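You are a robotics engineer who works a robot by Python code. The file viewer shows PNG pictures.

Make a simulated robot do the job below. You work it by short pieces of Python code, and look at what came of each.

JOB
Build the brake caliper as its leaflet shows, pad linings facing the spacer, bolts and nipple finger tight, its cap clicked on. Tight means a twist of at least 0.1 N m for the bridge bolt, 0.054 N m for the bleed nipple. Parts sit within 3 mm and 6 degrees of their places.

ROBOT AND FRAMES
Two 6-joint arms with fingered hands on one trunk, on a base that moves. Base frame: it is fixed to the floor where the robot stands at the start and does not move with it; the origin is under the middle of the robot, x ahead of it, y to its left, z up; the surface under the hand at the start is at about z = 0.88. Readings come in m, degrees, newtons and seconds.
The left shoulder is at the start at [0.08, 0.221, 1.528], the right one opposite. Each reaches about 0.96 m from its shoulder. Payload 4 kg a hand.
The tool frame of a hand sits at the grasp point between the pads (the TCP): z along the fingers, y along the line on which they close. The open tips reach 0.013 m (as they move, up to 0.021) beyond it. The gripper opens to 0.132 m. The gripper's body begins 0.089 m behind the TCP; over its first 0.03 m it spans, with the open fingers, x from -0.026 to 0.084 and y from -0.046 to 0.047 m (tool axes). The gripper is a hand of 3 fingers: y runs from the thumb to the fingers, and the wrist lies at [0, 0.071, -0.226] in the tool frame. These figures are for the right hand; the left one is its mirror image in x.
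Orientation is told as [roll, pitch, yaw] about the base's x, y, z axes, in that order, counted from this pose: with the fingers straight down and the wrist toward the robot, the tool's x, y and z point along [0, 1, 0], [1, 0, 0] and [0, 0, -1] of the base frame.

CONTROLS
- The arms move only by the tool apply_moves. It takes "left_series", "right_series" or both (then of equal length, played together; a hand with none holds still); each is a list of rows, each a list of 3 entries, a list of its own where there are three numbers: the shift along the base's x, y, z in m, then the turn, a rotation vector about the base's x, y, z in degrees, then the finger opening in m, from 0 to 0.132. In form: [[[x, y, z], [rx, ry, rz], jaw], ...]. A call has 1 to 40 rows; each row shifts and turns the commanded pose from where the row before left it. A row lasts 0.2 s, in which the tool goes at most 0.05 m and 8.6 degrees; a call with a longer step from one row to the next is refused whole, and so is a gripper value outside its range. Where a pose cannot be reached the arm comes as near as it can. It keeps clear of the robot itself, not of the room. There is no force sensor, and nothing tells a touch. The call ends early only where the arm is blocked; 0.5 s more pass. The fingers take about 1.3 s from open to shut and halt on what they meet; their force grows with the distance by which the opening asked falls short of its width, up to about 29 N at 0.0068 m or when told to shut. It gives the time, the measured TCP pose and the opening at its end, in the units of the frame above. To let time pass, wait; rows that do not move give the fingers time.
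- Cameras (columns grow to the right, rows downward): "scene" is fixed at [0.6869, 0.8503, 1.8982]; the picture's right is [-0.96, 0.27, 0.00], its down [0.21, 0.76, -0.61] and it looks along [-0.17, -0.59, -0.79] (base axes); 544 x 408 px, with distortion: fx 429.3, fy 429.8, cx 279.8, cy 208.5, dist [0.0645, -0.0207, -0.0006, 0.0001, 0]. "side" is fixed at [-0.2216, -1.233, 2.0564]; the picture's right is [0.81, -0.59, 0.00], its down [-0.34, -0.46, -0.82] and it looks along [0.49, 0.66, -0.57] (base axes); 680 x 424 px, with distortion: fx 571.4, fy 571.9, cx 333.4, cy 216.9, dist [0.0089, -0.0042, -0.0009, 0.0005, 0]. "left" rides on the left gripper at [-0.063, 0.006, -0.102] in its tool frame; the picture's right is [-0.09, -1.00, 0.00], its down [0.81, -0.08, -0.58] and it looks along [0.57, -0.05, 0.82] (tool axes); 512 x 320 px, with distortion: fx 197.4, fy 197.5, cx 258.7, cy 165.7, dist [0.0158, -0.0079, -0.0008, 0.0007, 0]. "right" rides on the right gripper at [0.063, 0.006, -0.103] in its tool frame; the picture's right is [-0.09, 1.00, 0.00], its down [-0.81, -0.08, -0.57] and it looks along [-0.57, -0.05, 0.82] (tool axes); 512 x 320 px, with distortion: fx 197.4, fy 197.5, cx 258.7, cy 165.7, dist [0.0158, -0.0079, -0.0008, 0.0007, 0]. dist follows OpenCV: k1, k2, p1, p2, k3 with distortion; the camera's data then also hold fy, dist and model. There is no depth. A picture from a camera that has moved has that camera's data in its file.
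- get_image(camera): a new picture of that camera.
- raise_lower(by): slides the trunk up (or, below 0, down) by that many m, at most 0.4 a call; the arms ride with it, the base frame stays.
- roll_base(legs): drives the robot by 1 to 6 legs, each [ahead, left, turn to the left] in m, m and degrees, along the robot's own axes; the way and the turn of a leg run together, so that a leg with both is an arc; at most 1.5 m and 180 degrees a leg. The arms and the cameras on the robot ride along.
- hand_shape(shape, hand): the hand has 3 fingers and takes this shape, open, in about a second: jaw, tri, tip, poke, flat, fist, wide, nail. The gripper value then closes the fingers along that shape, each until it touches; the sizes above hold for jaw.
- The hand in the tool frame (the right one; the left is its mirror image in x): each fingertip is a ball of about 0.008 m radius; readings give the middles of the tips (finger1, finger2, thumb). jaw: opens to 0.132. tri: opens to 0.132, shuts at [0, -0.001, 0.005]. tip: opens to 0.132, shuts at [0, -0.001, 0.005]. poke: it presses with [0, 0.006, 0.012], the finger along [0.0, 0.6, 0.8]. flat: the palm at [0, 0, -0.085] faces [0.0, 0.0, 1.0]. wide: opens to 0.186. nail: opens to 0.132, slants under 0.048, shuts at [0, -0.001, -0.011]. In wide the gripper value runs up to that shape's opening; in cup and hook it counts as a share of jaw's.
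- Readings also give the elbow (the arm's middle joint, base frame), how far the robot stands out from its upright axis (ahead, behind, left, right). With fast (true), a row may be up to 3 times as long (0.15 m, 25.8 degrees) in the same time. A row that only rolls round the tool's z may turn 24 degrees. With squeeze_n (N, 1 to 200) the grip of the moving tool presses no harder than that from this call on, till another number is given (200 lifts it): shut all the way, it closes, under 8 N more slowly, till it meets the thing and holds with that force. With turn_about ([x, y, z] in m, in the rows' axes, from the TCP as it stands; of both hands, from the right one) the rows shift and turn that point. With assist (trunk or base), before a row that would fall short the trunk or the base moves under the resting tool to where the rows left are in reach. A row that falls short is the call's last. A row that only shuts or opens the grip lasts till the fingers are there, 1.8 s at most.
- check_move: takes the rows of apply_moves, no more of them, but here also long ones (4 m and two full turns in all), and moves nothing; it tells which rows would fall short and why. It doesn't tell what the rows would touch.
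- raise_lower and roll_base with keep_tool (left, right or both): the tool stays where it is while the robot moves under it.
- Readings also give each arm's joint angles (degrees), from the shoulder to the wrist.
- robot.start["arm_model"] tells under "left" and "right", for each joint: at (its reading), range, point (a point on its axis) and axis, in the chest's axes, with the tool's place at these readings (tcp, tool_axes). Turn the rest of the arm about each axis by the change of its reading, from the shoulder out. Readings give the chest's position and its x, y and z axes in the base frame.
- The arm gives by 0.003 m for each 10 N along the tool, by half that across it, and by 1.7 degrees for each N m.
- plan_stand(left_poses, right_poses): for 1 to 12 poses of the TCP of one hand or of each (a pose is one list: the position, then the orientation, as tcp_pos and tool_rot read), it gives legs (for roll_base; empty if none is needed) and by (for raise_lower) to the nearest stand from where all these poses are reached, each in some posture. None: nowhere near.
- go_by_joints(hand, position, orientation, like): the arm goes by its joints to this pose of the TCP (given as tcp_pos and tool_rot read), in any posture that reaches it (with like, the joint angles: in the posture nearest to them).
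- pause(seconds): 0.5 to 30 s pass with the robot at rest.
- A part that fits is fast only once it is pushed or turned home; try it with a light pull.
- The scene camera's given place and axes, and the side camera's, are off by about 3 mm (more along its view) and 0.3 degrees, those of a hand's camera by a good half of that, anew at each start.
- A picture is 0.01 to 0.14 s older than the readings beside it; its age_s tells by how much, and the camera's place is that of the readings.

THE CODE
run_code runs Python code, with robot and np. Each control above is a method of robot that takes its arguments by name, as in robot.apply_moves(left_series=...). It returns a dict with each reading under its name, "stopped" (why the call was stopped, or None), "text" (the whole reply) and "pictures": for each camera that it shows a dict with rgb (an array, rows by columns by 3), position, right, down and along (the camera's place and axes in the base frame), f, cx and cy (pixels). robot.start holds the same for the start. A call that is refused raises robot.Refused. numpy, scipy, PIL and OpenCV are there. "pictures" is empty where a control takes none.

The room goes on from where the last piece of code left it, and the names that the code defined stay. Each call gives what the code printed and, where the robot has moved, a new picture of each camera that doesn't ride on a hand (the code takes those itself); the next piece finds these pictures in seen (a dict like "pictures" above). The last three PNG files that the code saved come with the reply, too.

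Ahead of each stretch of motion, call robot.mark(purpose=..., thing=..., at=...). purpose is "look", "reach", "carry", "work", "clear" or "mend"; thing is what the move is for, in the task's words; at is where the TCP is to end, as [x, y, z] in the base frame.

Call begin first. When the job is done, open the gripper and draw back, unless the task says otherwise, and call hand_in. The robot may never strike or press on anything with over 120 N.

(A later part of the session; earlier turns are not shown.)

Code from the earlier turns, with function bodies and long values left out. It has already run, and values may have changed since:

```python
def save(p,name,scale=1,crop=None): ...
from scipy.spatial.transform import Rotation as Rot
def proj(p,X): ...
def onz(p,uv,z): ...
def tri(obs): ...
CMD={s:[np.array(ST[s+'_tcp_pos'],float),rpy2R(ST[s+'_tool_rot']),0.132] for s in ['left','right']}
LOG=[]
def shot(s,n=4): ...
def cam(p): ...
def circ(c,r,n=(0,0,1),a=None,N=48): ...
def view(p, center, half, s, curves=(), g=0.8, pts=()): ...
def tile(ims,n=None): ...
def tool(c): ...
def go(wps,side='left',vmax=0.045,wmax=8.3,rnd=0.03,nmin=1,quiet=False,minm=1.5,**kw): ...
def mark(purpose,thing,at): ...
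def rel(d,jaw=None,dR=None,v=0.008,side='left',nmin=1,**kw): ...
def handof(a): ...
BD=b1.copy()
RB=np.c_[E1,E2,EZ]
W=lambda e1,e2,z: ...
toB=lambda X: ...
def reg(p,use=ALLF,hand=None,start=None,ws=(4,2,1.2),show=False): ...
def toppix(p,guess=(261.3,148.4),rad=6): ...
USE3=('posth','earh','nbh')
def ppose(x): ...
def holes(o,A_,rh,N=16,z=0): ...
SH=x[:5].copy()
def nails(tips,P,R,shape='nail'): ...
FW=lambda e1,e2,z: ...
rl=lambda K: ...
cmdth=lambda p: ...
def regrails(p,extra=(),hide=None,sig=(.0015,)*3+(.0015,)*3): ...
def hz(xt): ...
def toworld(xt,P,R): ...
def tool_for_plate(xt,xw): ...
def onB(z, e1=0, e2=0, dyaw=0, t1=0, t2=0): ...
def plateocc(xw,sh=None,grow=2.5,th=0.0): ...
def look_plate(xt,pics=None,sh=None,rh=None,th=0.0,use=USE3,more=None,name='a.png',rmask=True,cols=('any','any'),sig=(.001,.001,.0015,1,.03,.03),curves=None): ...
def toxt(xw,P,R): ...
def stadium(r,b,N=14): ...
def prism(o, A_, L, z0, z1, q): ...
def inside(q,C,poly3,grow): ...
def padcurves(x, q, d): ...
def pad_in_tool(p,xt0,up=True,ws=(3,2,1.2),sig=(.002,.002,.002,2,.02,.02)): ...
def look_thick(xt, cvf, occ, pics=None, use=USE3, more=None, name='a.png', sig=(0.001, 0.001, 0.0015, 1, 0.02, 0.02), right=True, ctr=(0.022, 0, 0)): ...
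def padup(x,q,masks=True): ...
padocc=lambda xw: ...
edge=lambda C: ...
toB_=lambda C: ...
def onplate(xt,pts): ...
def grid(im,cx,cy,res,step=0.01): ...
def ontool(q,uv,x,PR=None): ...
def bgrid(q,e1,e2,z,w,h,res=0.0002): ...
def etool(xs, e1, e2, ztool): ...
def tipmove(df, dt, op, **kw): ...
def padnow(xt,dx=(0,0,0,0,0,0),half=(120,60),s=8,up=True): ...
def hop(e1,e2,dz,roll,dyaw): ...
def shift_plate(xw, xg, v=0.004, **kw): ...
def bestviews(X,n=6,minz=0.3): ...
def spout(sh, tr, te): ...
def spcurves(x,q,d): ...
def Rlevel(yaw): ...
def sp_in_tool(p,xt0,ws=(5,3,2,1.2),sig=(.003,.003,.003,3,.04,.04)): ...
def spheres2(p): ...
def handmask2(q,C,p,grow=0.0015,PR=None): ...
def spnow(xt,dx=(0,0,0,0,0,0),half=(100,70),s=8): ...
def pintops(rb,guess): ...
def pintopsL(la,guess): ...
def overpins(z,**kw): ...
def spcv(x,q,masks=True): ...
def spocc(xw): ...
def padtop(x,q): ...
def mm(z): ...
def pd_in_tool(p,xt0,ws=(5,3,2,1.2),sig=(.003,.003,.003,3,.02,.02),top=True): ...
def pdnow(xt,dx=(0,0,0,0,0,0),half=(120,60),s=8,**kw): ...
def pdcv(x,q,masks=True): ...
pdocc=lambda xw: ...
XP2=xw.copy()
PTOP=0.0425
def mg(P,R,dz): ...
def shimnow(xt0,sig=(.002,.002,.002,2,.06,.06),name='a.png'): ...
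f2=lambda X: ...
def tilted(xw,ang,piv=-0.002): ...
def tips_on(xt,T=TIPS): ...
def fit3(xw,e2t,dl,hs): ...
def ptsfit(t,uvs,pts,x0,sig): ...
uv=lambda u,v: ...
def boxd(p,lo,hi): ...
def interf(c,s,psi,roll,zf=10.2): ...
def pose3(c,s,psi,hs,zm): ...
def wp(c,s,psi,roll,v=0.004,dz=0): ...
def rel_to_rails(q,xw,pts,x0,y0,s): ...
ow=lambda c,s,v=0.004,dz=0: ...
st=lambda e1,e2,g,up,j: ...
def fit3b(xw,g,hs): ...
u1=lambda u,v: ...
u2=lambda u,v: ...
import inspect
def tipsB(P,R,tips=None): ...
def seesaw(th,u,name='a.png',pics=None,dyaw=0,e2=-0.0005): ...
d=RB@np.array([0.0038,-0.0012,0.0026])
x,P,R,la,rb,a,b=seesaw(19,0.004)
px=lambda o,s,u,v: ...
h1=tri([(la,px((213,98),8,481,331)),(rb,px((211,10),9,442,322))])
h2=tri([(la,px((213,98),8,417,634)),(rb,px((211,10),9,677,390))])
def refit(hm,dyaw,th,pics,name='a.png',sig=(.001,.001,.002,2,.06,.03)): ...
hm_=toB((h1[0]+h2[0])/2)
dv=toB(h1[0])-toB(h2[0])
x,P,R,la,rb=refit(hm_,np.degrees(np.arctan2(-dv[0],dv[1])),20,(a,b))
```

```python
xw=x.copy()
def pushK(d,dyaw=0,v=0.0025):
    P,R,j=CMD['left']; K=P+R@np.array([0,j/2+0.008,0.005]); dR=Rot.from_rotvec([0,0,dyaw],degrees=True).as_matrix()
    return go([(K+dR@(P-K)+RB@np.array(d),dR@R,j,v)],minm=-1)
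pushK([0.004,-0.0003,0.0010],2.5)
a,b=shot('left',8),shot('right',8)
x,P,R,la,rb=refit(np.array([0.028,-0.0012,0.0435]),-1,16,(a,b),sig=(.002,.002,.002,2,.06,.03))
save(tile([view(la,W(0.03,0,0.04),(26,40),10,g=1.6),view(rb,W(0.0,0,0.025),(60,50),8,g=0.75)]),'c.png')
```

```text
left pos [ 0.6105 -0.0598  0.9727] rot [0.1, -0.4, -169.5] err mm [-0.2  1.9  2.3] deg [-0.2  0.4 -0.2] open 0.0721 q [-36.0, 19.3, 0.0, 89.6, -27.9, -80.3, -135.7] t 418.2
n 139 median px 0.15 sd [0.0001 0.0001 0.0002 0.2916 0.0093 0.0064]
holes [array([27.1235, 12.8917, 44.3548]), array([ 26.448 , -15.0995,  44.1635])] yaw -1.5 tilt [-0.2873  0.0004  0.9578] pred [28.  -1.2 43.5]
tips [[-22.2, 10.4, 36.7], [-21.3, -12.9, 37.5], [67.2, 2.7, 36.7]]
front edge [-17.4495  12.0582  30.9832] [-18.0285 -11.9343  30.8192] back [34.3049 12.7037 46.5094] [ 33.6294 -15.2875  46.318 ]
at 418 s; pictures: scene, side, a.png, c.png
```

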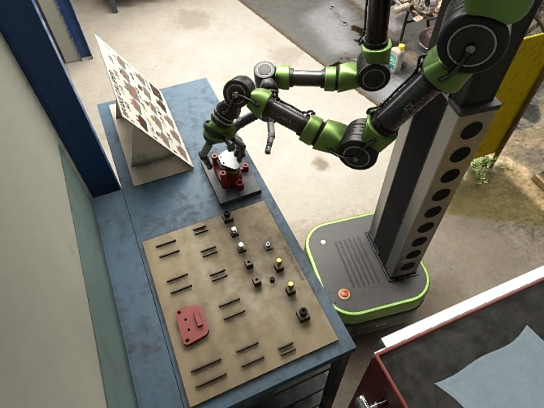

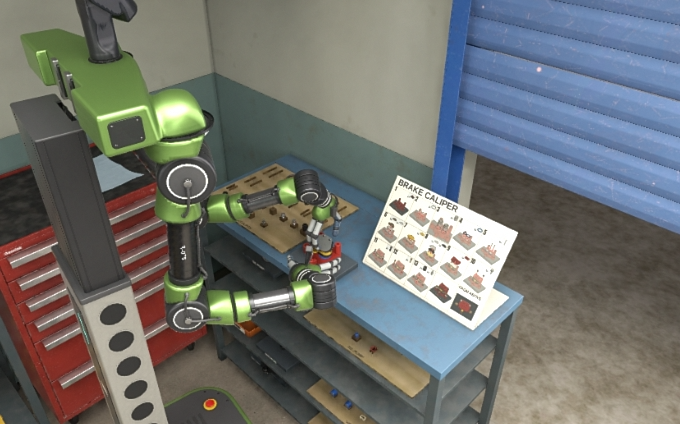

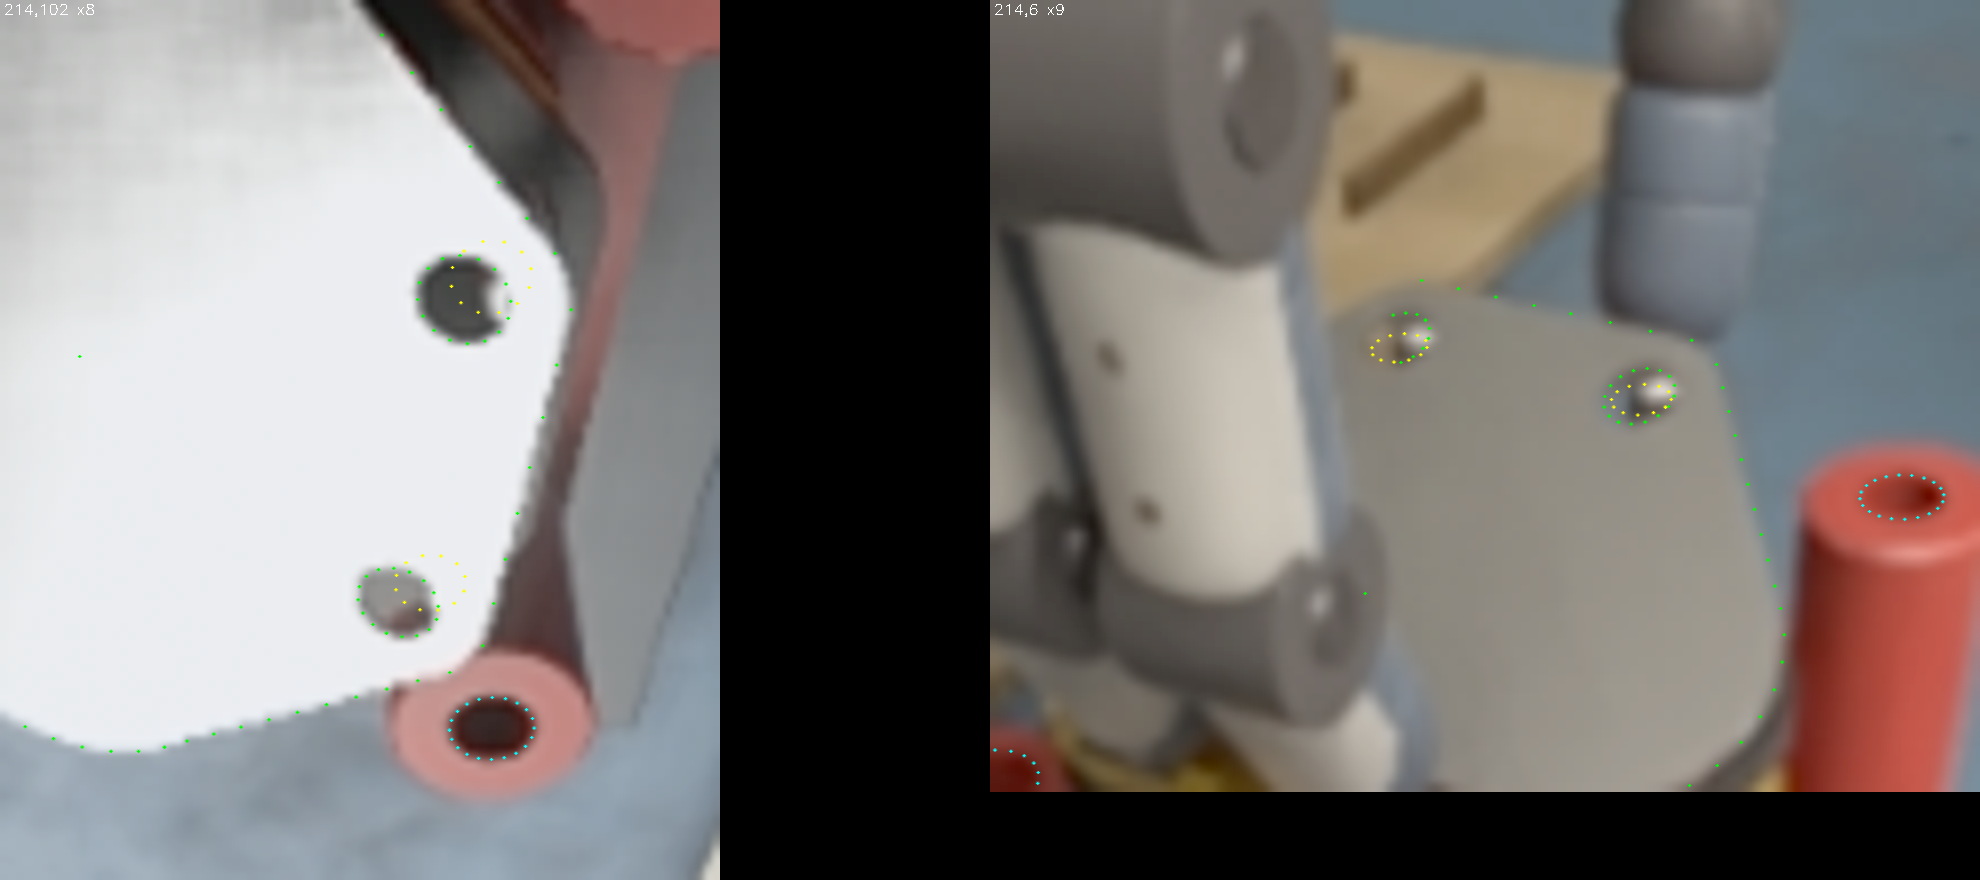

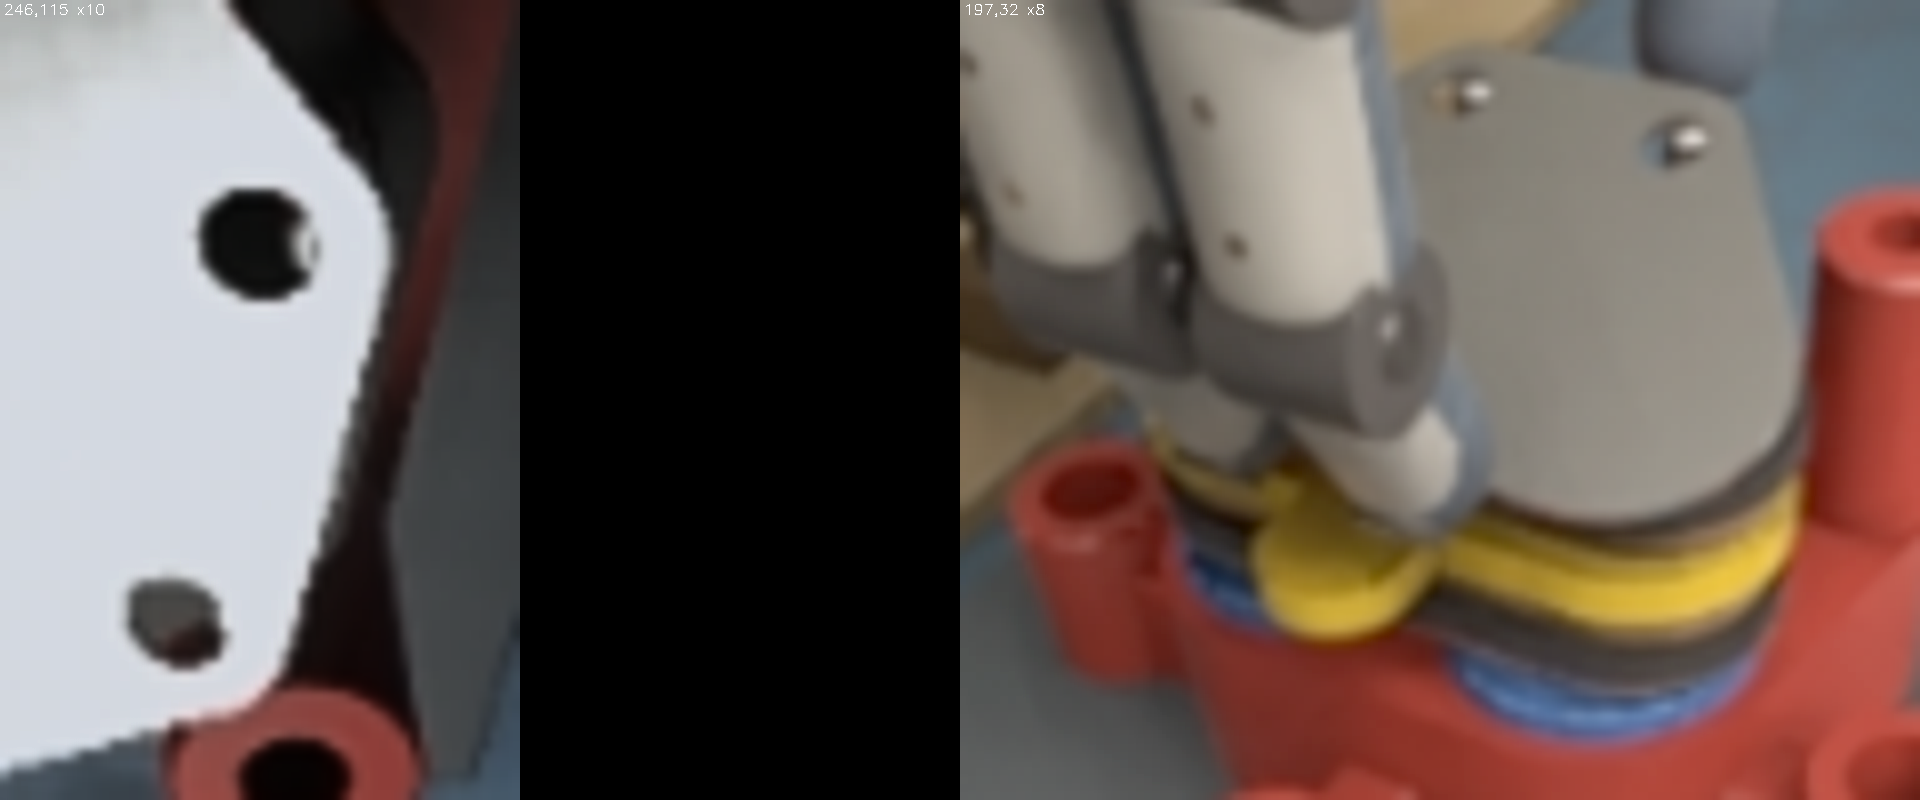

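```python
xw=x.copy()
t1=tri([(la,px((214,102),8,520,303)),(rb,px((214,6),9,429,338))]); print(toB(t1[0])*1e3,t1[1])
for z in (PTOP,0.0432):
  print(z,toB(onz(la,px((214,102),8,520,303),BD[2]+z)[0])*1e3,[toB(onz(rb,px((214,6),9,u,v),BD[2]+z)[0])*1e3 for u,v in((429,338),(669,389))])
```

```text
[31.2234 12.6285 42.8188] [array([-0.3, -0.4]), array([ 0.2, -0.2])]
0.0425 [31.4793 12.2335 42.5   ] [array([31.4118, 13.0484, 42.5   ]), array([ 31.323 , -14.7626,  42.5   ])]
0.0432 [31.358  12.5907 43.2   ] [array([30.1216, 12.1794, 43.2   ]), array([ 30.0336, -15.4133,  43.2   ])]
at 418 s; pictures: none, as the robot has not moved
```

```python
pushK([0.0042,-0.0006,0.0005],1.0,v=0.0015)
a,b=shot('left',8),shot('right',8)
la=reg(a,USE3,hand=dict(handof(a),extra=plateocc(xw))); rb=reg(b,USE3,hand=dict(handof(a),extra=plateocc(xw))); print(tipsB(*tool(la)))
save(tile([view(la,W(0.02,0,0.04),(45,50),8,g=1.2),view(rb,W(0.0,0,0.025),(60,50),8,g=0.75)]),'c.png')
```

```text
left pos [ 0.6144 -0.0607  0.9728] rot [0.3, -0.2, -168.3] err mm [-0.4  0.3  1.9] deg [-0.3  0.1  0. ] open 0.0722 q [-35.9, 19.9, 0.0, 88.9, -28.4, -80.4, -134.9] t 419.4
[[-18.3   9.1  37.9]
 [-17.2 -15.   37.5]
 [ 71.3   2.7  38.2]]
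at 419 s; pictures: scene, side, c.png
```

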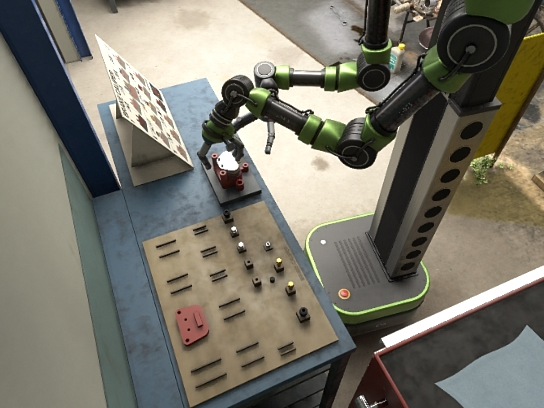

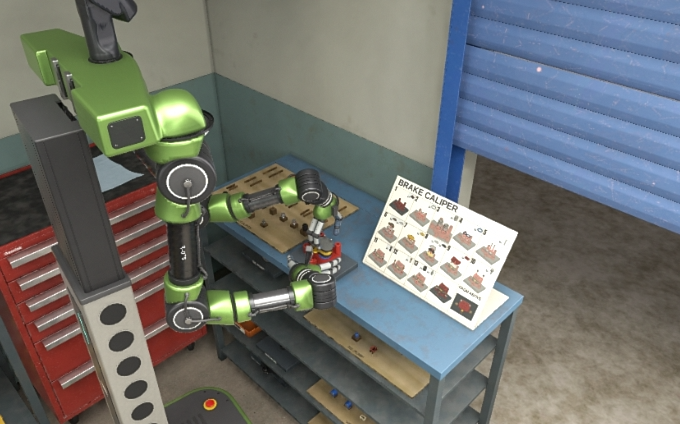

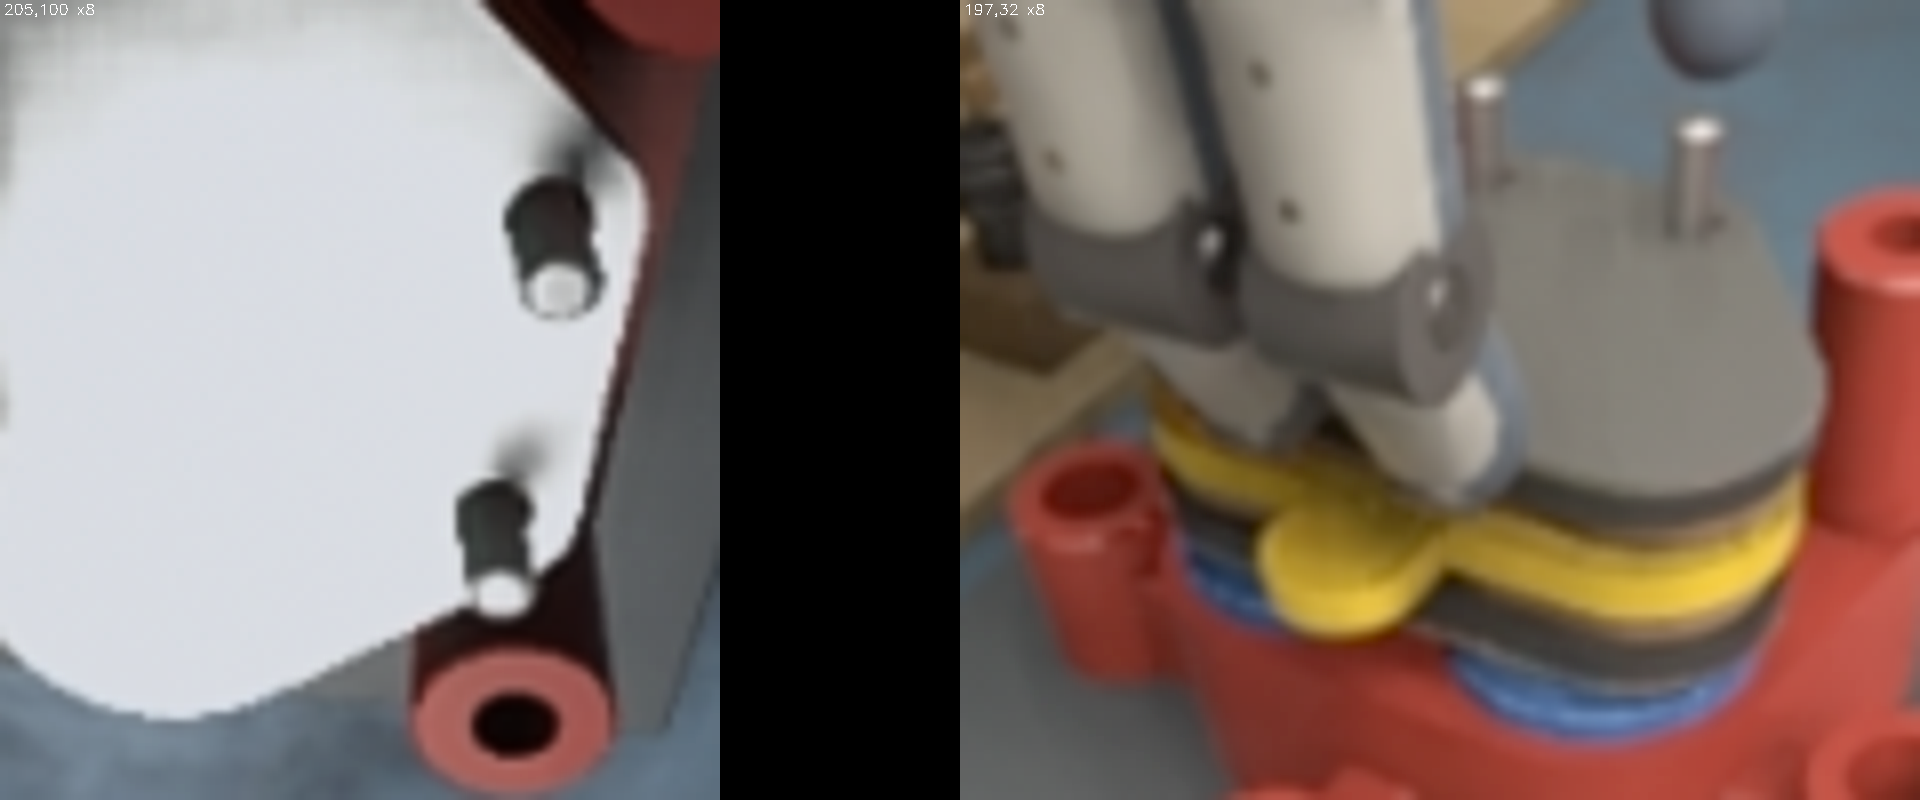

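```python
x,P,R,la,rb=refit(np.array([0.031,-0.001,0.0318]),0,0,(a,b),sig=(.002,.002,.002,2,.03,.03))
XS2=x.copy()
for (u,v),(u2,v2) in (((560,291),(524,88)),((500,594),(740,130))):
    t=tri([(la,px((205,100),8,u,v)),(rb,px((197,32),8,u2,v2))]); print(toB(t[0])*1e3,t[1])
Cb=np.array([0.778,0.388,0.8995]); c_=[]
for p in LOG:
    if p['side']!='left': continue
    q=cam(p); uv=proj(q,Cb)[0]; dd=np.linalg.norm(q['position']-Cb)
    if 40<uv[0]<470 and 30<uv[1]<290 and (Cb-q['position'])@q['along']>0 and dd<0.3: c_.append((p['i'],round(dd,3),uv.round(),np.round(q['position'],3)))
for k in c_: print(k)
print(SH)
```

```text
n 121 median px 0.16 sd [0.0001 0.0001 0.0003 0.325  0.0106 0.0092]
holes [array([32.5613, 13.4829, 31.9622]), array([ 32.996 , -14.5133,  31.8095])] yaw 0.89 tilt [-0.0035 -0.0055  1.    ] pred [31.  -1.  31.8]
tips [[-18.3, 9.1, 37.9], [-17.2, -15.0, 37.5], [71.3, 2.7, 38.2]]
front edge [-13.9018  10.7622  31.7825] [-13.5292 -13.2346  31.6516] back [40.0603 13.5992 31.9894] [ 40.495  -14.397   31.8367]
[32.827  12.9754 42.5263] [array([-0.1, -0.1]), array([ 0.1, -0.1])]
[ 33.2149 -14.9556  42.6645] [array([-0.1, -0.1]), array([ 0.1, -0.1])]
(12, np.float64(0.258), array([403., 200.]), array([0.593, 0.237, 0.996]))
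(14, np.float64(0.277), array([336., 288.]), array([0.585, 0.217, 1.001]))
(17, np.float64(0.278), array([334., 280.]), array([0.587, 0.218, 1.009]))
(24, np.float64(0.197), array([167., 158.]), array([0.723, 0.503, 1.05 ]))
(25, np.float64(0.158), array([121., 223.]), array([0.74 , 0.489, 1.014]))
(26, np.float64(0.152), array([105., 237.]), array([0.743, 0.492, 1.005]))
(27, np.float64(0.15), array([104., 242.]), array([0.742, 0.491, 1.002]))
(28, np.float64(0.164), array([122., 215.]), array([0.742, 0.488, 1.024]))
(29, np.float64(0.164), array([122., 215.]), array([0.742, 0.488, 1.024]))
(70, np.float64(0.18), array([150., 202.]), array([0.652, 0.453, 1.011]))
(72, np.float64(0.166), array([135., 221.]), array([0.655, 0.453, 0.99 ]))
(73, np.float64(0.178), array([147., 201.]), array([0.654, 0.454, 1.009]))
(115, np.float64(0.264), array([417., 202.]), array([0.559, 0.358, 1.044]))
(116, np.float64(0.265), array([419., 203.]), array([0.558, 0.357, 1.044]))
(117, np.float64(0.28), array([404., 186.]), array([0.559, 0.356, 1.07 ]))
(204, np.float64(0.179), array([435., 129.]), array([0.648, 0.389, 1.021]))
(205, np.float64(0.17), array([455., 141.]), array([0.646, 0.389, 1.007]))
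(206, np.float64(0.169), array([456., 142.]), array([0.646, 0.389, 1.006]))
(207, np.float64(0.177), array([448., 134.]), array([0.644, 0.387, 1.015]))
(208, np.float64(0.177), array([448., 134.]), array([0.644, 0.387, 1.015]))
(209, np.float64(0.175), array([446., 133.]), array([0.646, 0.388, 1.015]))
(224, np.float64(0.28), array([328., 270.]), array([0.54 , 0.47 , 1.021]))
(225, np.float64(0.272), array([333., 282.]), array([0.541, 0.468, 1.007]))
(226, np.float64(0.277), array([331., 274.]), array([0.54 , 0.469, 1.016]))
(227, np.float64(0.22), array([251., 239.]), array([0.596, 0.352, 1.018]))
(228, np.float64(0.22), array([251., 239.]), array([0.596, 0.352, 1.018]))
(229, np.float64(0.239), array([262., 259.]), array([0.571, 0.401, 1.018]))
(230, np.float64(0.233), array([262., 270.]), array([0.571, 0.402, 1.006]))
(231, np.float64(0.202), array([269., 241.]), array([0.61 , 0.373, 1.011]))
(232, np.float64(0.2), array([268., 243.]), array([0.611, 0.375, 1.009]))
(233, np.float64(0.207), array([257., 234.]), array([0.611, 0.369, 1.02 ]))
(234, np.float64(0.247), array([360., 244.]), array([0.621, 0.241, 1.023]))
(278, np.float64(0.117), array([294.,  32.]), array([0.762, 0.377, 1.015]))
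(279, np.float64(0.117), array([294.,  32.]), array([0.762, 0.377, 1.015]))
(291, np.float64(0.113), array([292.,  30.]), array([0.765, 0.378, 1.011]))
[ 0.0172  0.0251 -0.0001  0.0365  0.0177]
at 419 s; pictures: a.png
```

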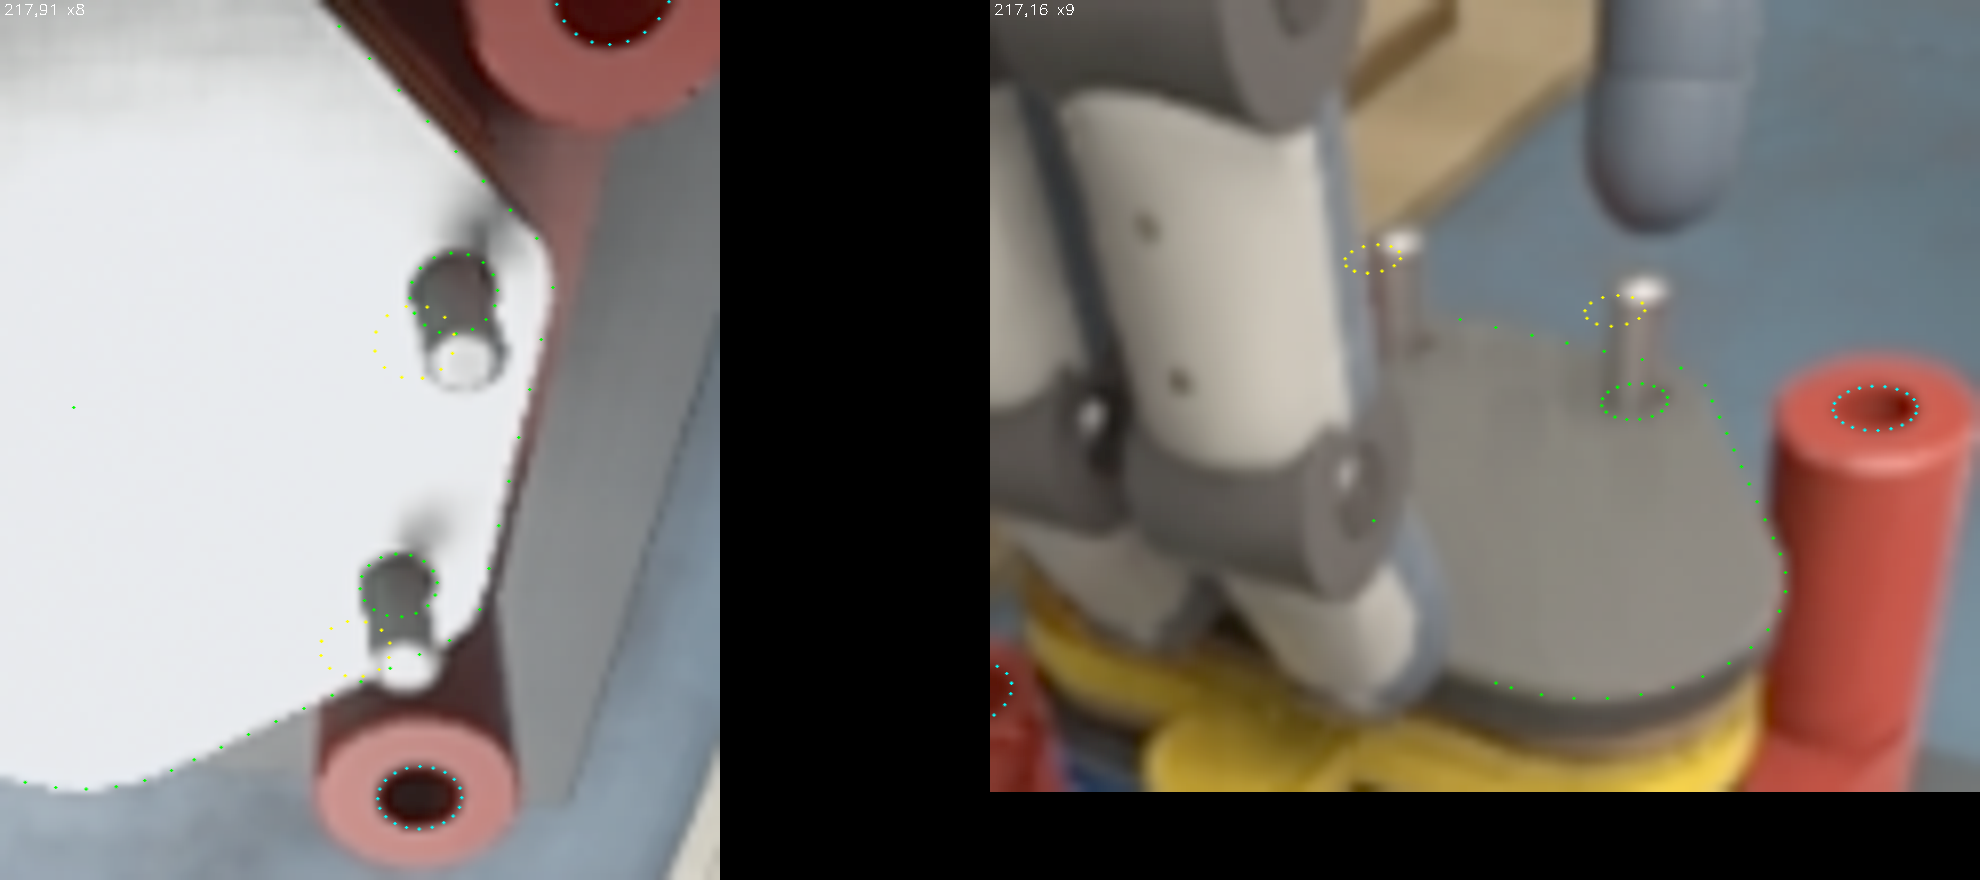

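```python
P0=CMD['left'][0]; R_=CMD['left'][1]
d1=RB@np.array([-0.0193,-0.0030,-0.0062]); d2=d1+RB@np.array([-0.0066,0,0])
mark('mend','second pad and shim: back to the centre',P0+d2)
go([(P0+RB@np.array([-0.006,-0.001,0]),R_,0.072,0.008),(P0+d1,R_,0.072,0.008),(P0+d2,R_,0.072,0.0025)],rnd=0.004)
a,b=shot('left',8),shot('right',8)
x,P,R,la,rb=refit(np.array([0.0295,-0.0005,0.0318]),0,0,(a,b),sig=(.002,.002,.002,2,.03,.03))
```

```text
left pos [ 0.5895 -0.0667  0.9649] rot [0.3, -0.1, -168.3] err mm [-0.2  1.   0.2] deg [-0.3  0.   0. ] open 0.0729 q [-38.3, 17.3, 0.0, 91.6, -29.5, -81.5, -132.9] t 421.2
n 153 median px 0.18 sd [0.0001 0.0001 0.0002 0.261  0.009  0.007 ]
holes [array([30.0329, 13.7784, 31.8088]), array([ 30.6754, -14.2142,  31.7967])] yaw 1.31 tilt [-0.0052 -0.0006  1.    ] pred [29.5 -0.5 31.8]
tips [[-43.6, 6.4, 30.8], [-42.5, -17.7, 30.5], [46.2, -0.8, 31.3]]
front edge [-16.4083  10.7121  31.566 ] [-15.8576 -13.2816  31.5556] back [37.5308 13.9505 31.8478] [ 38.1733 -14.0422  31.8357]
at 421 s; pictures: scene, side, a.png
```

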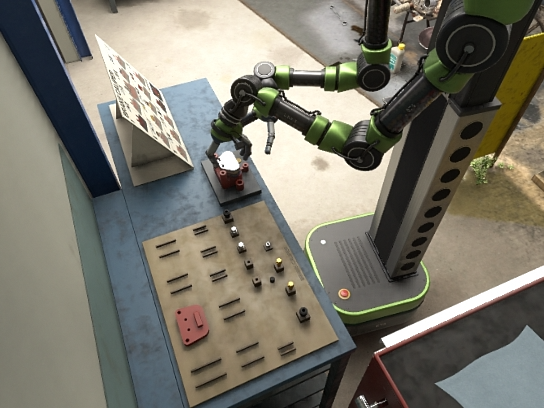

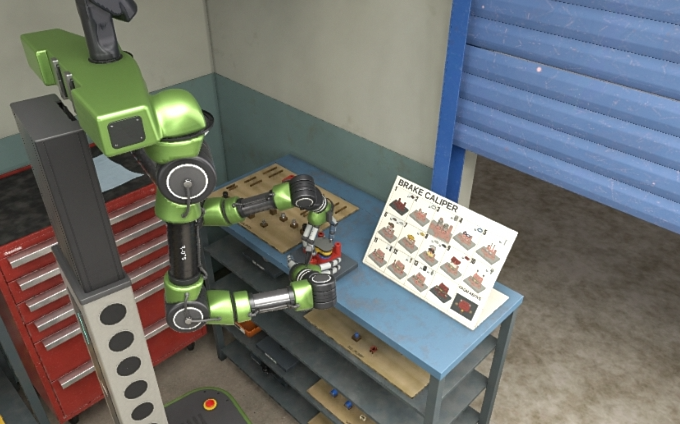

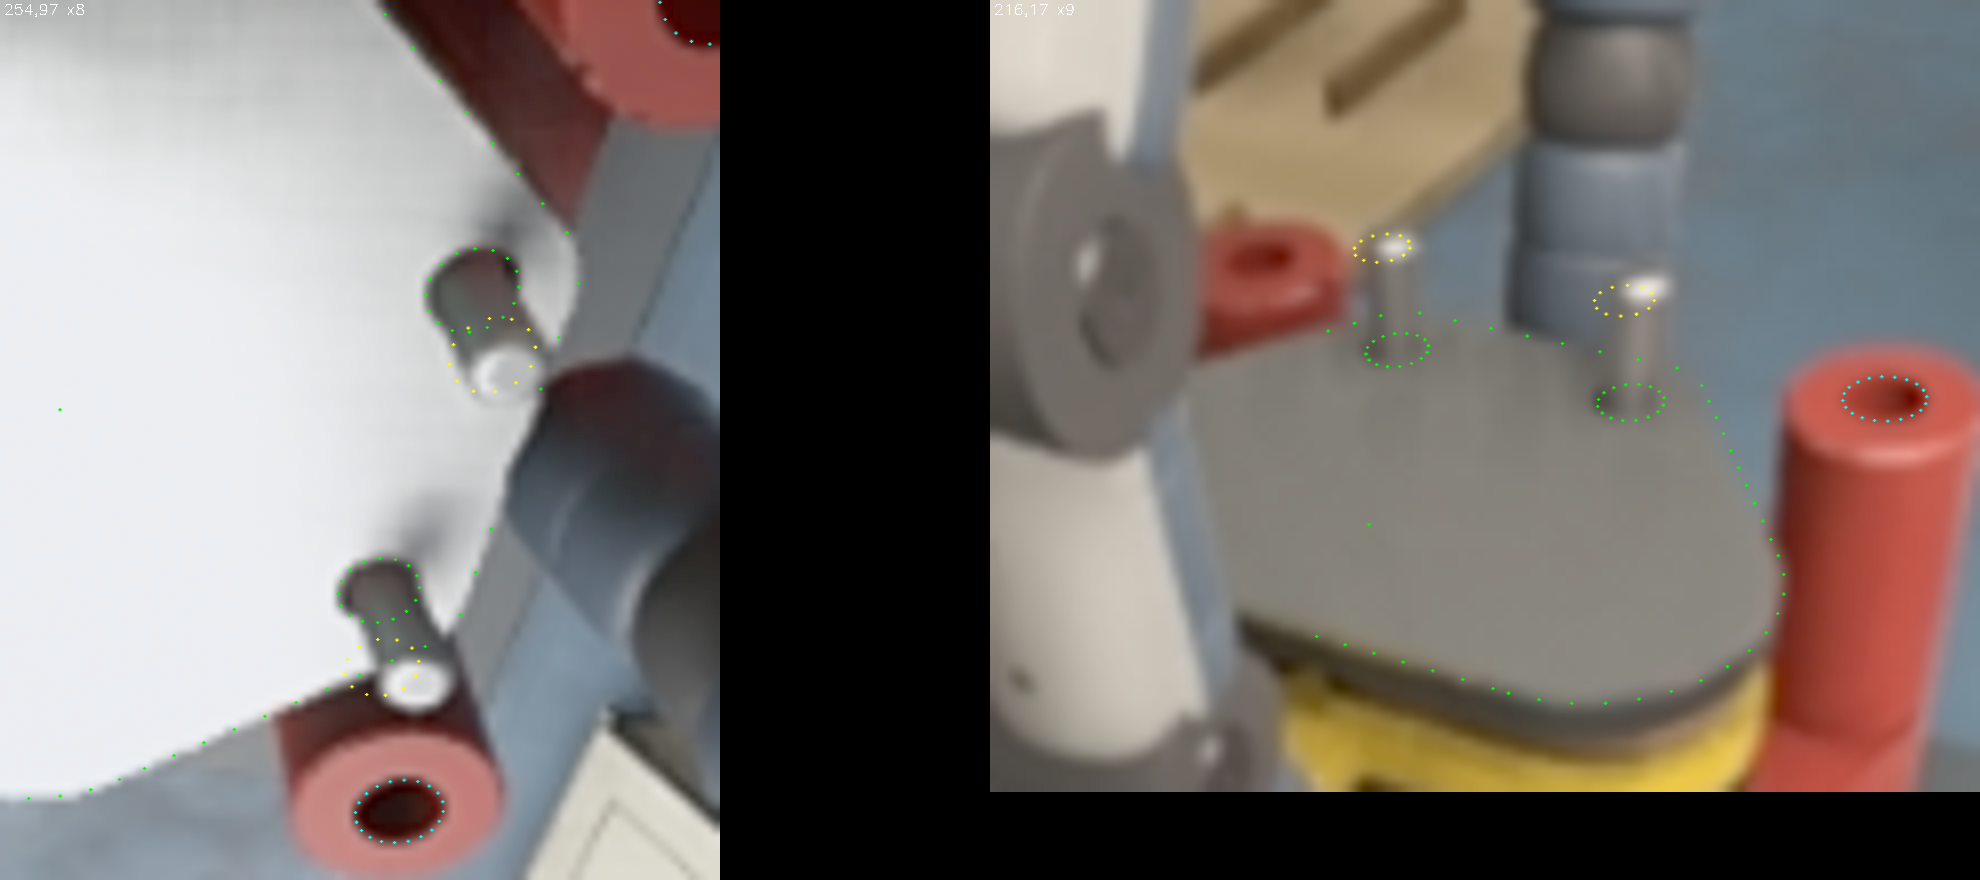

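```python
for (u,v),(u2,v2) in (((507,375),(404,246)),((414,684),(656,287))):
    t=tri([(la,px((254,97),8,u,v)),(rb,px((216,17),9,u2,v2))]); print(toB(t[0])*1e3,t[1])
P0=CMD['left'][0]; R_=CMD['left'][1]
rel(RB@np.array([-0.002,0,0]),v=0.002,quiet=True)
mark('clear','second shim',P0+RB@np.array([0.004,0,0.03]))
go([(P0+RB@np.array([0.003,0,0.006]),R_,0.072,0.01),(P0+RB@np.array([0.004,0,0.03]),R_,0.078,0.02)],rnd=0.004)
a,b=shot('left',8),shot('right',8)
x,P,R,la,rb=refit(np.array([0.029,-0.0003,0.0318]),1,0,(a,b),sig=(.002,.002,.002,2,.03,.03))
```

```text
[30.2114 12.9449 42.5376] [array([-0.3, -0.5]), array([ 0.3, -0.3])]
[ 31.8458 -15.0174  42.699 ] [array([-0.1, -0.2]), array([ 0.1, -0.1])]
left pos [ 0.5935 -0.0655  0.9962] rot [0.3, -0.1, -168.3] err mm [-0.1  1.6  1.5] deg [-0.3  0.   0. ] open 0.0786 q [-37.9, 18.8, 0.0, 94.6, -29.1, -85.2, -135.4] t 422.8
n 165 median px 0.13 sd [0.0001 0.0001 0.0002 0.2716 0.0068 0.0064]
holes [array([27.4802, 14.0887, 32.1529]), array([ 28.1702, -13.9023,  31.9811])] yaw 1.41 tilt [-0.0082 -0.0063  0.9999] pred [29.  -0.3 31.8]
tips [[-42.9, 6.4, 61.3], [-42.0, -16.8, 60.9], [52.9, 0.5, 62.7]]
front edge [-18.9548  10.9459  31.7535] [-18.3634 -13.0464  31.6063] back [34.9777 14.2731 32.2153] [ 35.6677 -13.7178  32.0436]
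at 423 s; pictures: scene, side, a.png
```

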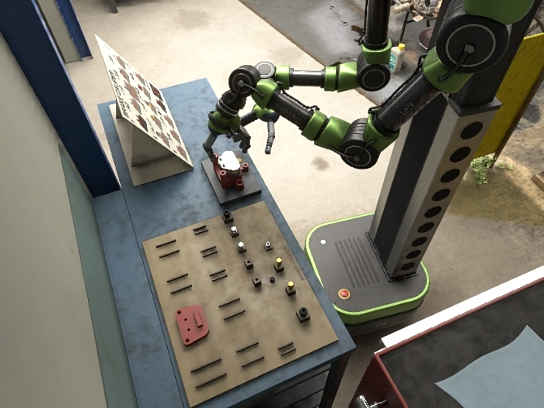

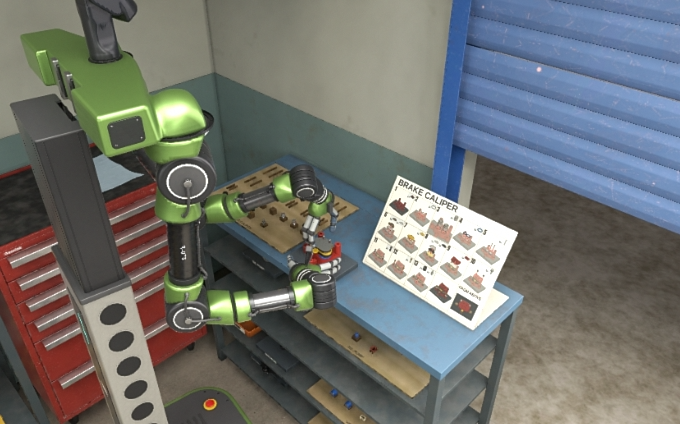

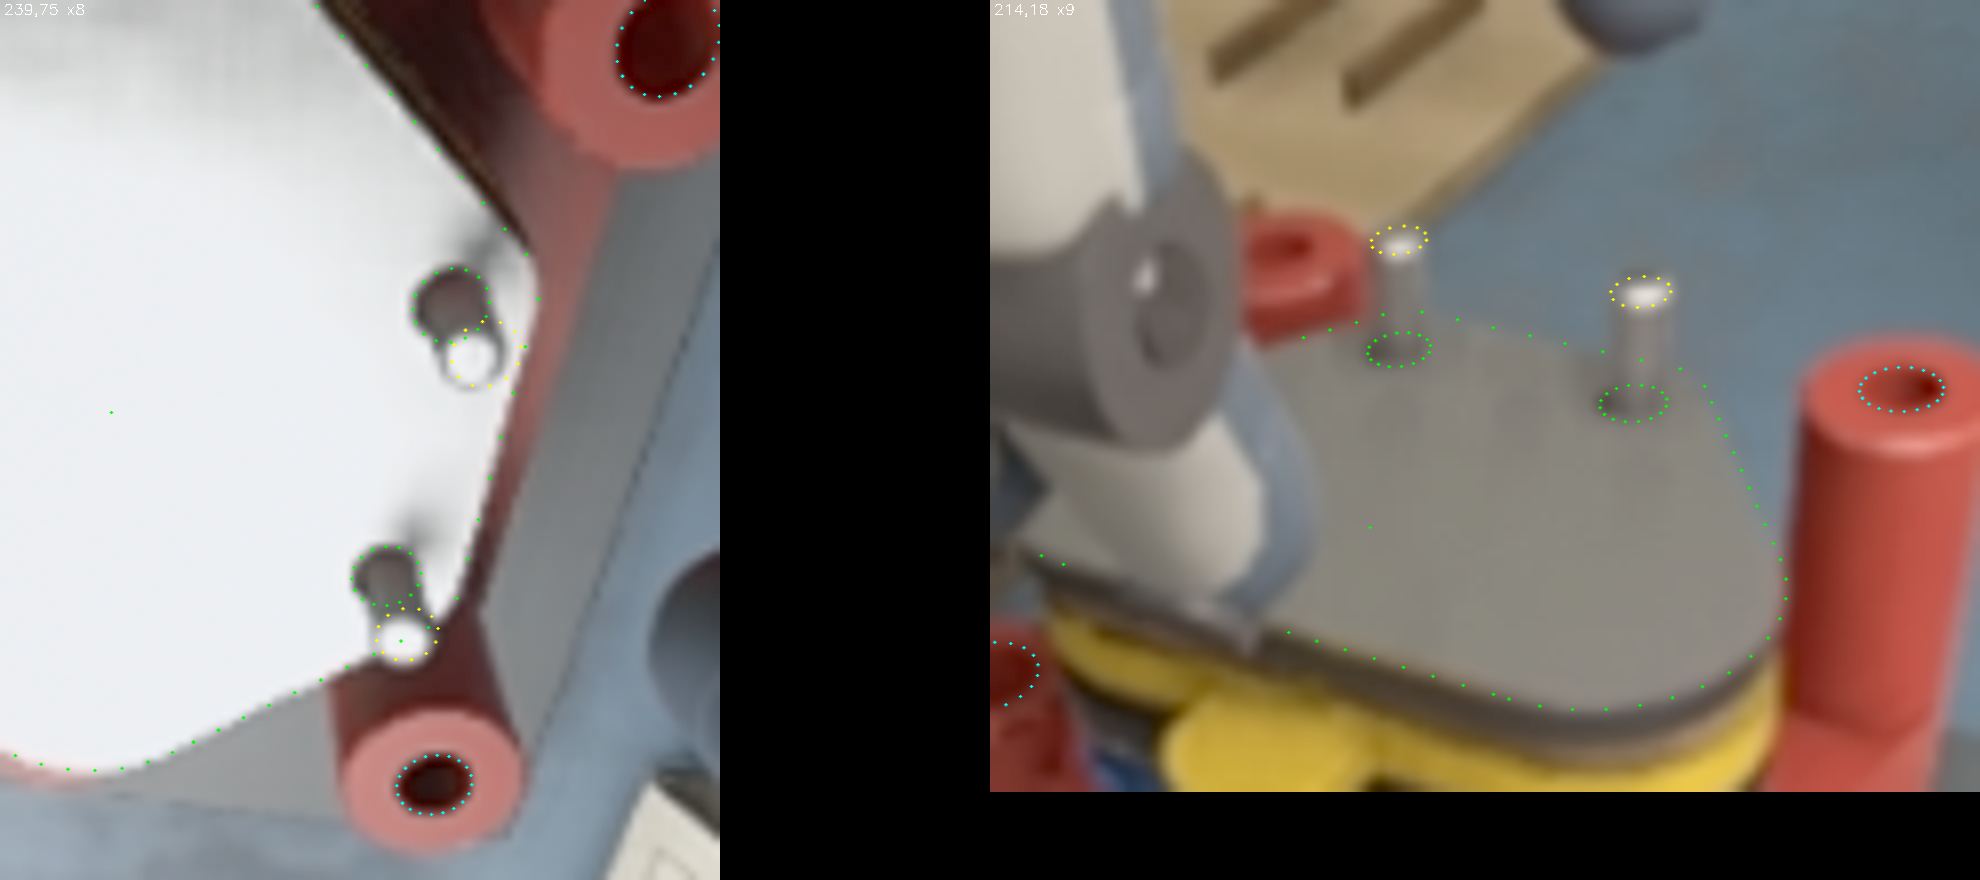

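```python
XS2=x.copy(); PINT=[]
for (u,v),(u2,v2) in (((471,359),(411,246)),((402,641),(653,296))):
    t=tri([(la,px((239,75),8,u,v)),(rb,px((214,18),9,u2,v2))]); print(toB(t[0])*1e3,t[1]); PINT.append(t[0])
save(tile([view(cam(LOG[i]),Cb,(62,55),5,g=0.7) for i in (27,29,72,206,232,278)],3),'a.png')
```

```text
[28.0285 13.2224 42.3576] [array([0.1, 0.2]), array([-0.1,  0.1])]
[ 28.6077 -14.668   42.4873] [array([-0.1, -0.2]), array([ 0.2, -0.2])]
at 423 s; pictures: a.png
```

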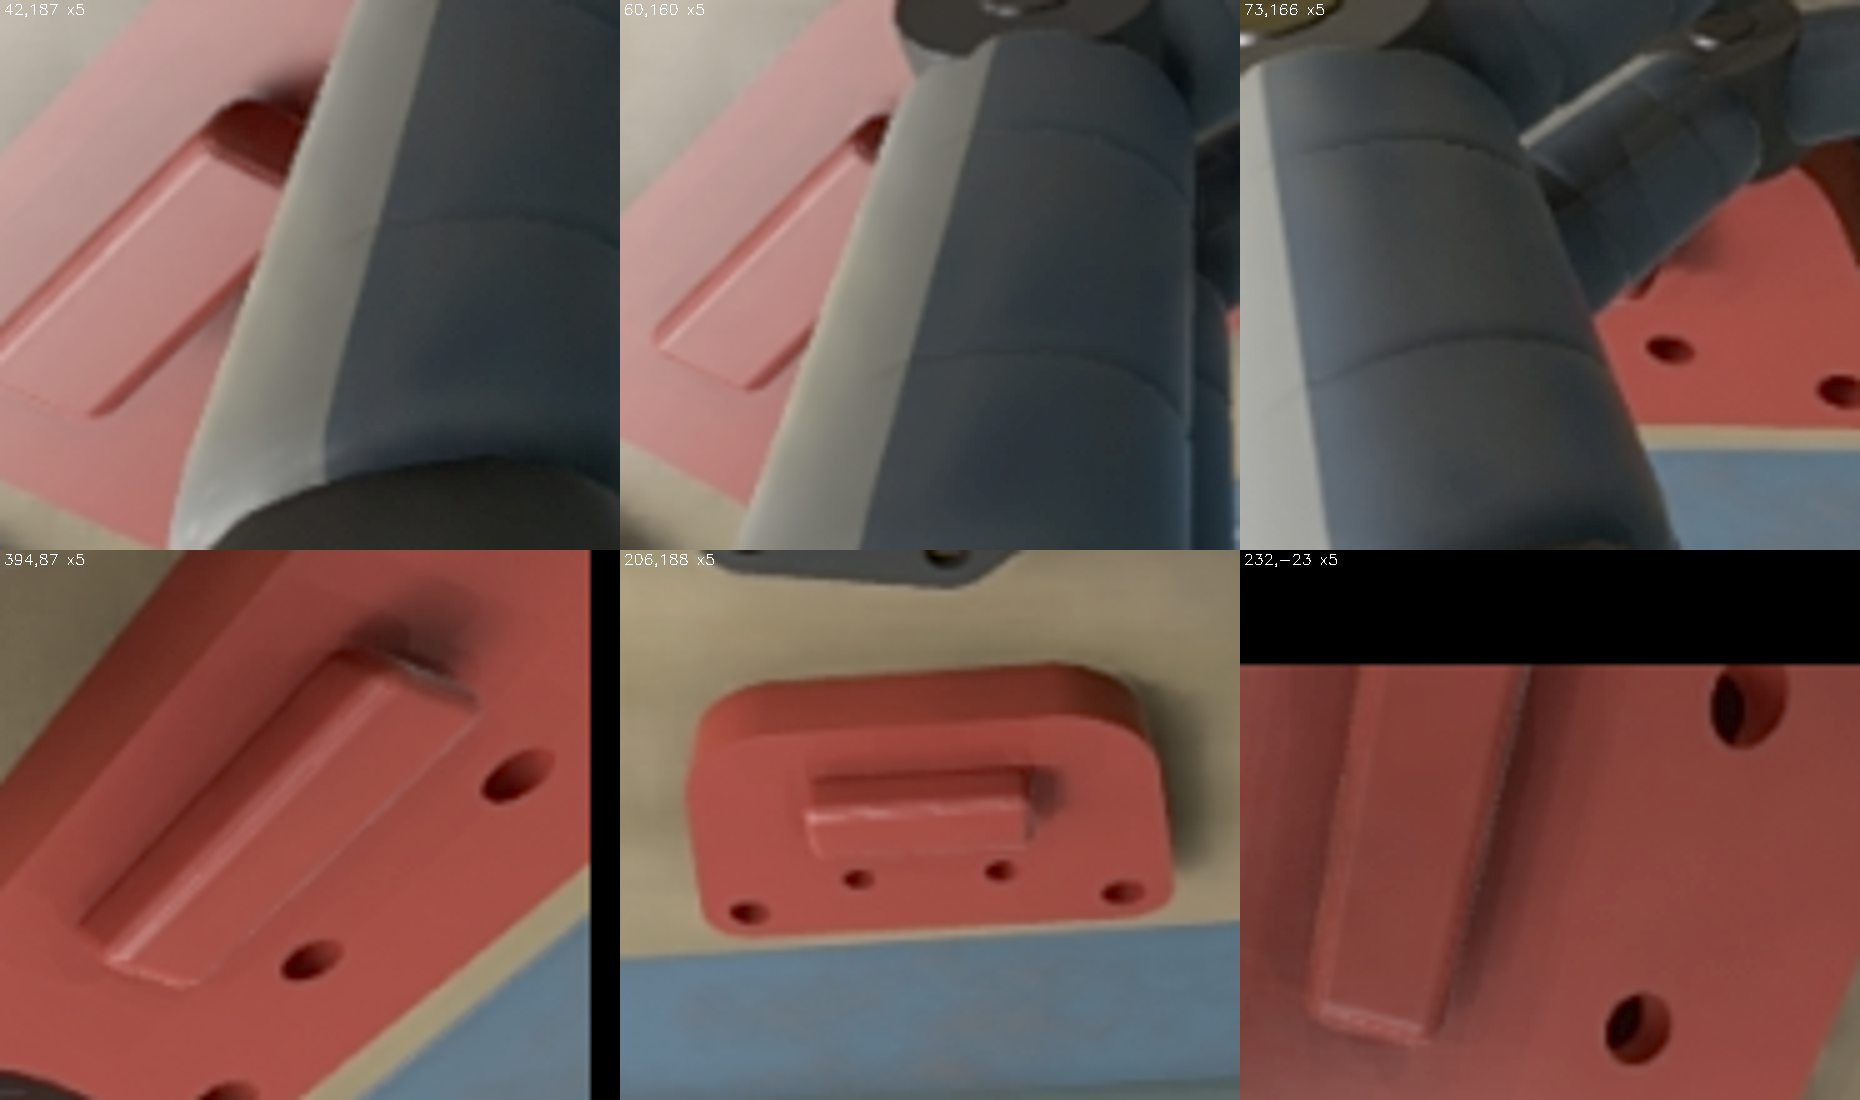

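```python
def broutline(s,N=(10,8,10,6,10)):
    # s=(front e1, back e1, half width front, half width back, front radius, back radius)
    f,bk,wf,wb,rf,rb_=s
    Of=np.array([f+rf,wf-rf]); Ob=np.array([bk-rb_,wb-rb_]); d=Ob-Of; L=np.linalg.norm(d); at=np.arctan2(d[1],d[0])+np.arccos((rf-rb_)/L)
    fr=np.c_[np.full(N[0],f),(np.arange(N[0])+.5)/N[0]*Of[1]]
    an=np.linspace(np.pi,at,N[1]); a1=Of+rf*np.c_[np.cos(an),np.sin(an)]
    an=np.linspace(at,0,N[3]); a2=Ob+rb_*np.c_[np.cos(an),np.sin(an)]
    sl=a1[-1]+np.outer((np.arange(N[2])+.5)/N[2],a2[0]-a1[-1]); bb=np.c_[np.full(N[4],bk),(N[4]-.5-np.arange(N[4]))/N[4]*Ob[1]]
    h=np.vstack([fr,a1,sl,a2,bb]); h=np.vstack([h,h[::-1]*[1,-1]]); return np.c_[h,np.zeros(len(h))]
BRS=np.array([-0.0172,0.048,0.0425,0.047,0.017,0.009]); BRT=0.012; BRH=[0.0034,0.004]
def brcv(x,q,masks=True,s=None,th=None,rh=None):
    s=BRS if s is None else s; th=BRT if th is None else th; rh=BRH if rh is None else rh
    o,A_=ppose(x); L=broutline(s); S,near=prism(o,A_,L,-th,0,q)
    Cs=[o+L@A_.T,*holes(o,A_,rh[0]),*[circ(o+A_@[0.039,k*0.038,0],rh[1],A_[:,2],N=16) for k in (1,-1)],S]
    return Cs,([np.ones(len(L),bool)]+[np.ones(16,bool)]*4+[near] if masks else None)
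q1,q2,q3=[cam(LOG[i]) for i in (206,232,278)]
for nm,obs in (('m+',[(q1,px((394,87),5,518,775-550)),(q2,px((206,188),5,1000-620,871-550)),(q3,px((232,-23),5,1748-1240,708-550))]),
               ('m-',[(q1,px((394,87),5,312,960-550)),(q2,px((206,188),5,859-620,879-550)),(q3,px((232,-23),5,1638-1240,1028-550))])):
    print(nm,tri(obs))
for u,v in((1122,892),(749,913)): print(onz(q2,px((206,188),5,u-620,v-550),0.8995))
```

```text
m+ (array([0.7908, 0.4022, 0.901 ]), [array([-1.3, -0.1]), array([0.4, 0.5]), array([-0. ,  0.4])])
m- (array([0.7941, 0.375 , 0.9011]), [array([-0.8, -0.4]), array([0.6, 0.5]), array([-0.4,  1.1])])
[[0.7991 0.4273 0.8995]]
[[0.8092 0.352  0.8995]]
at 423 s; pictures: none, as the robot has not moved
```

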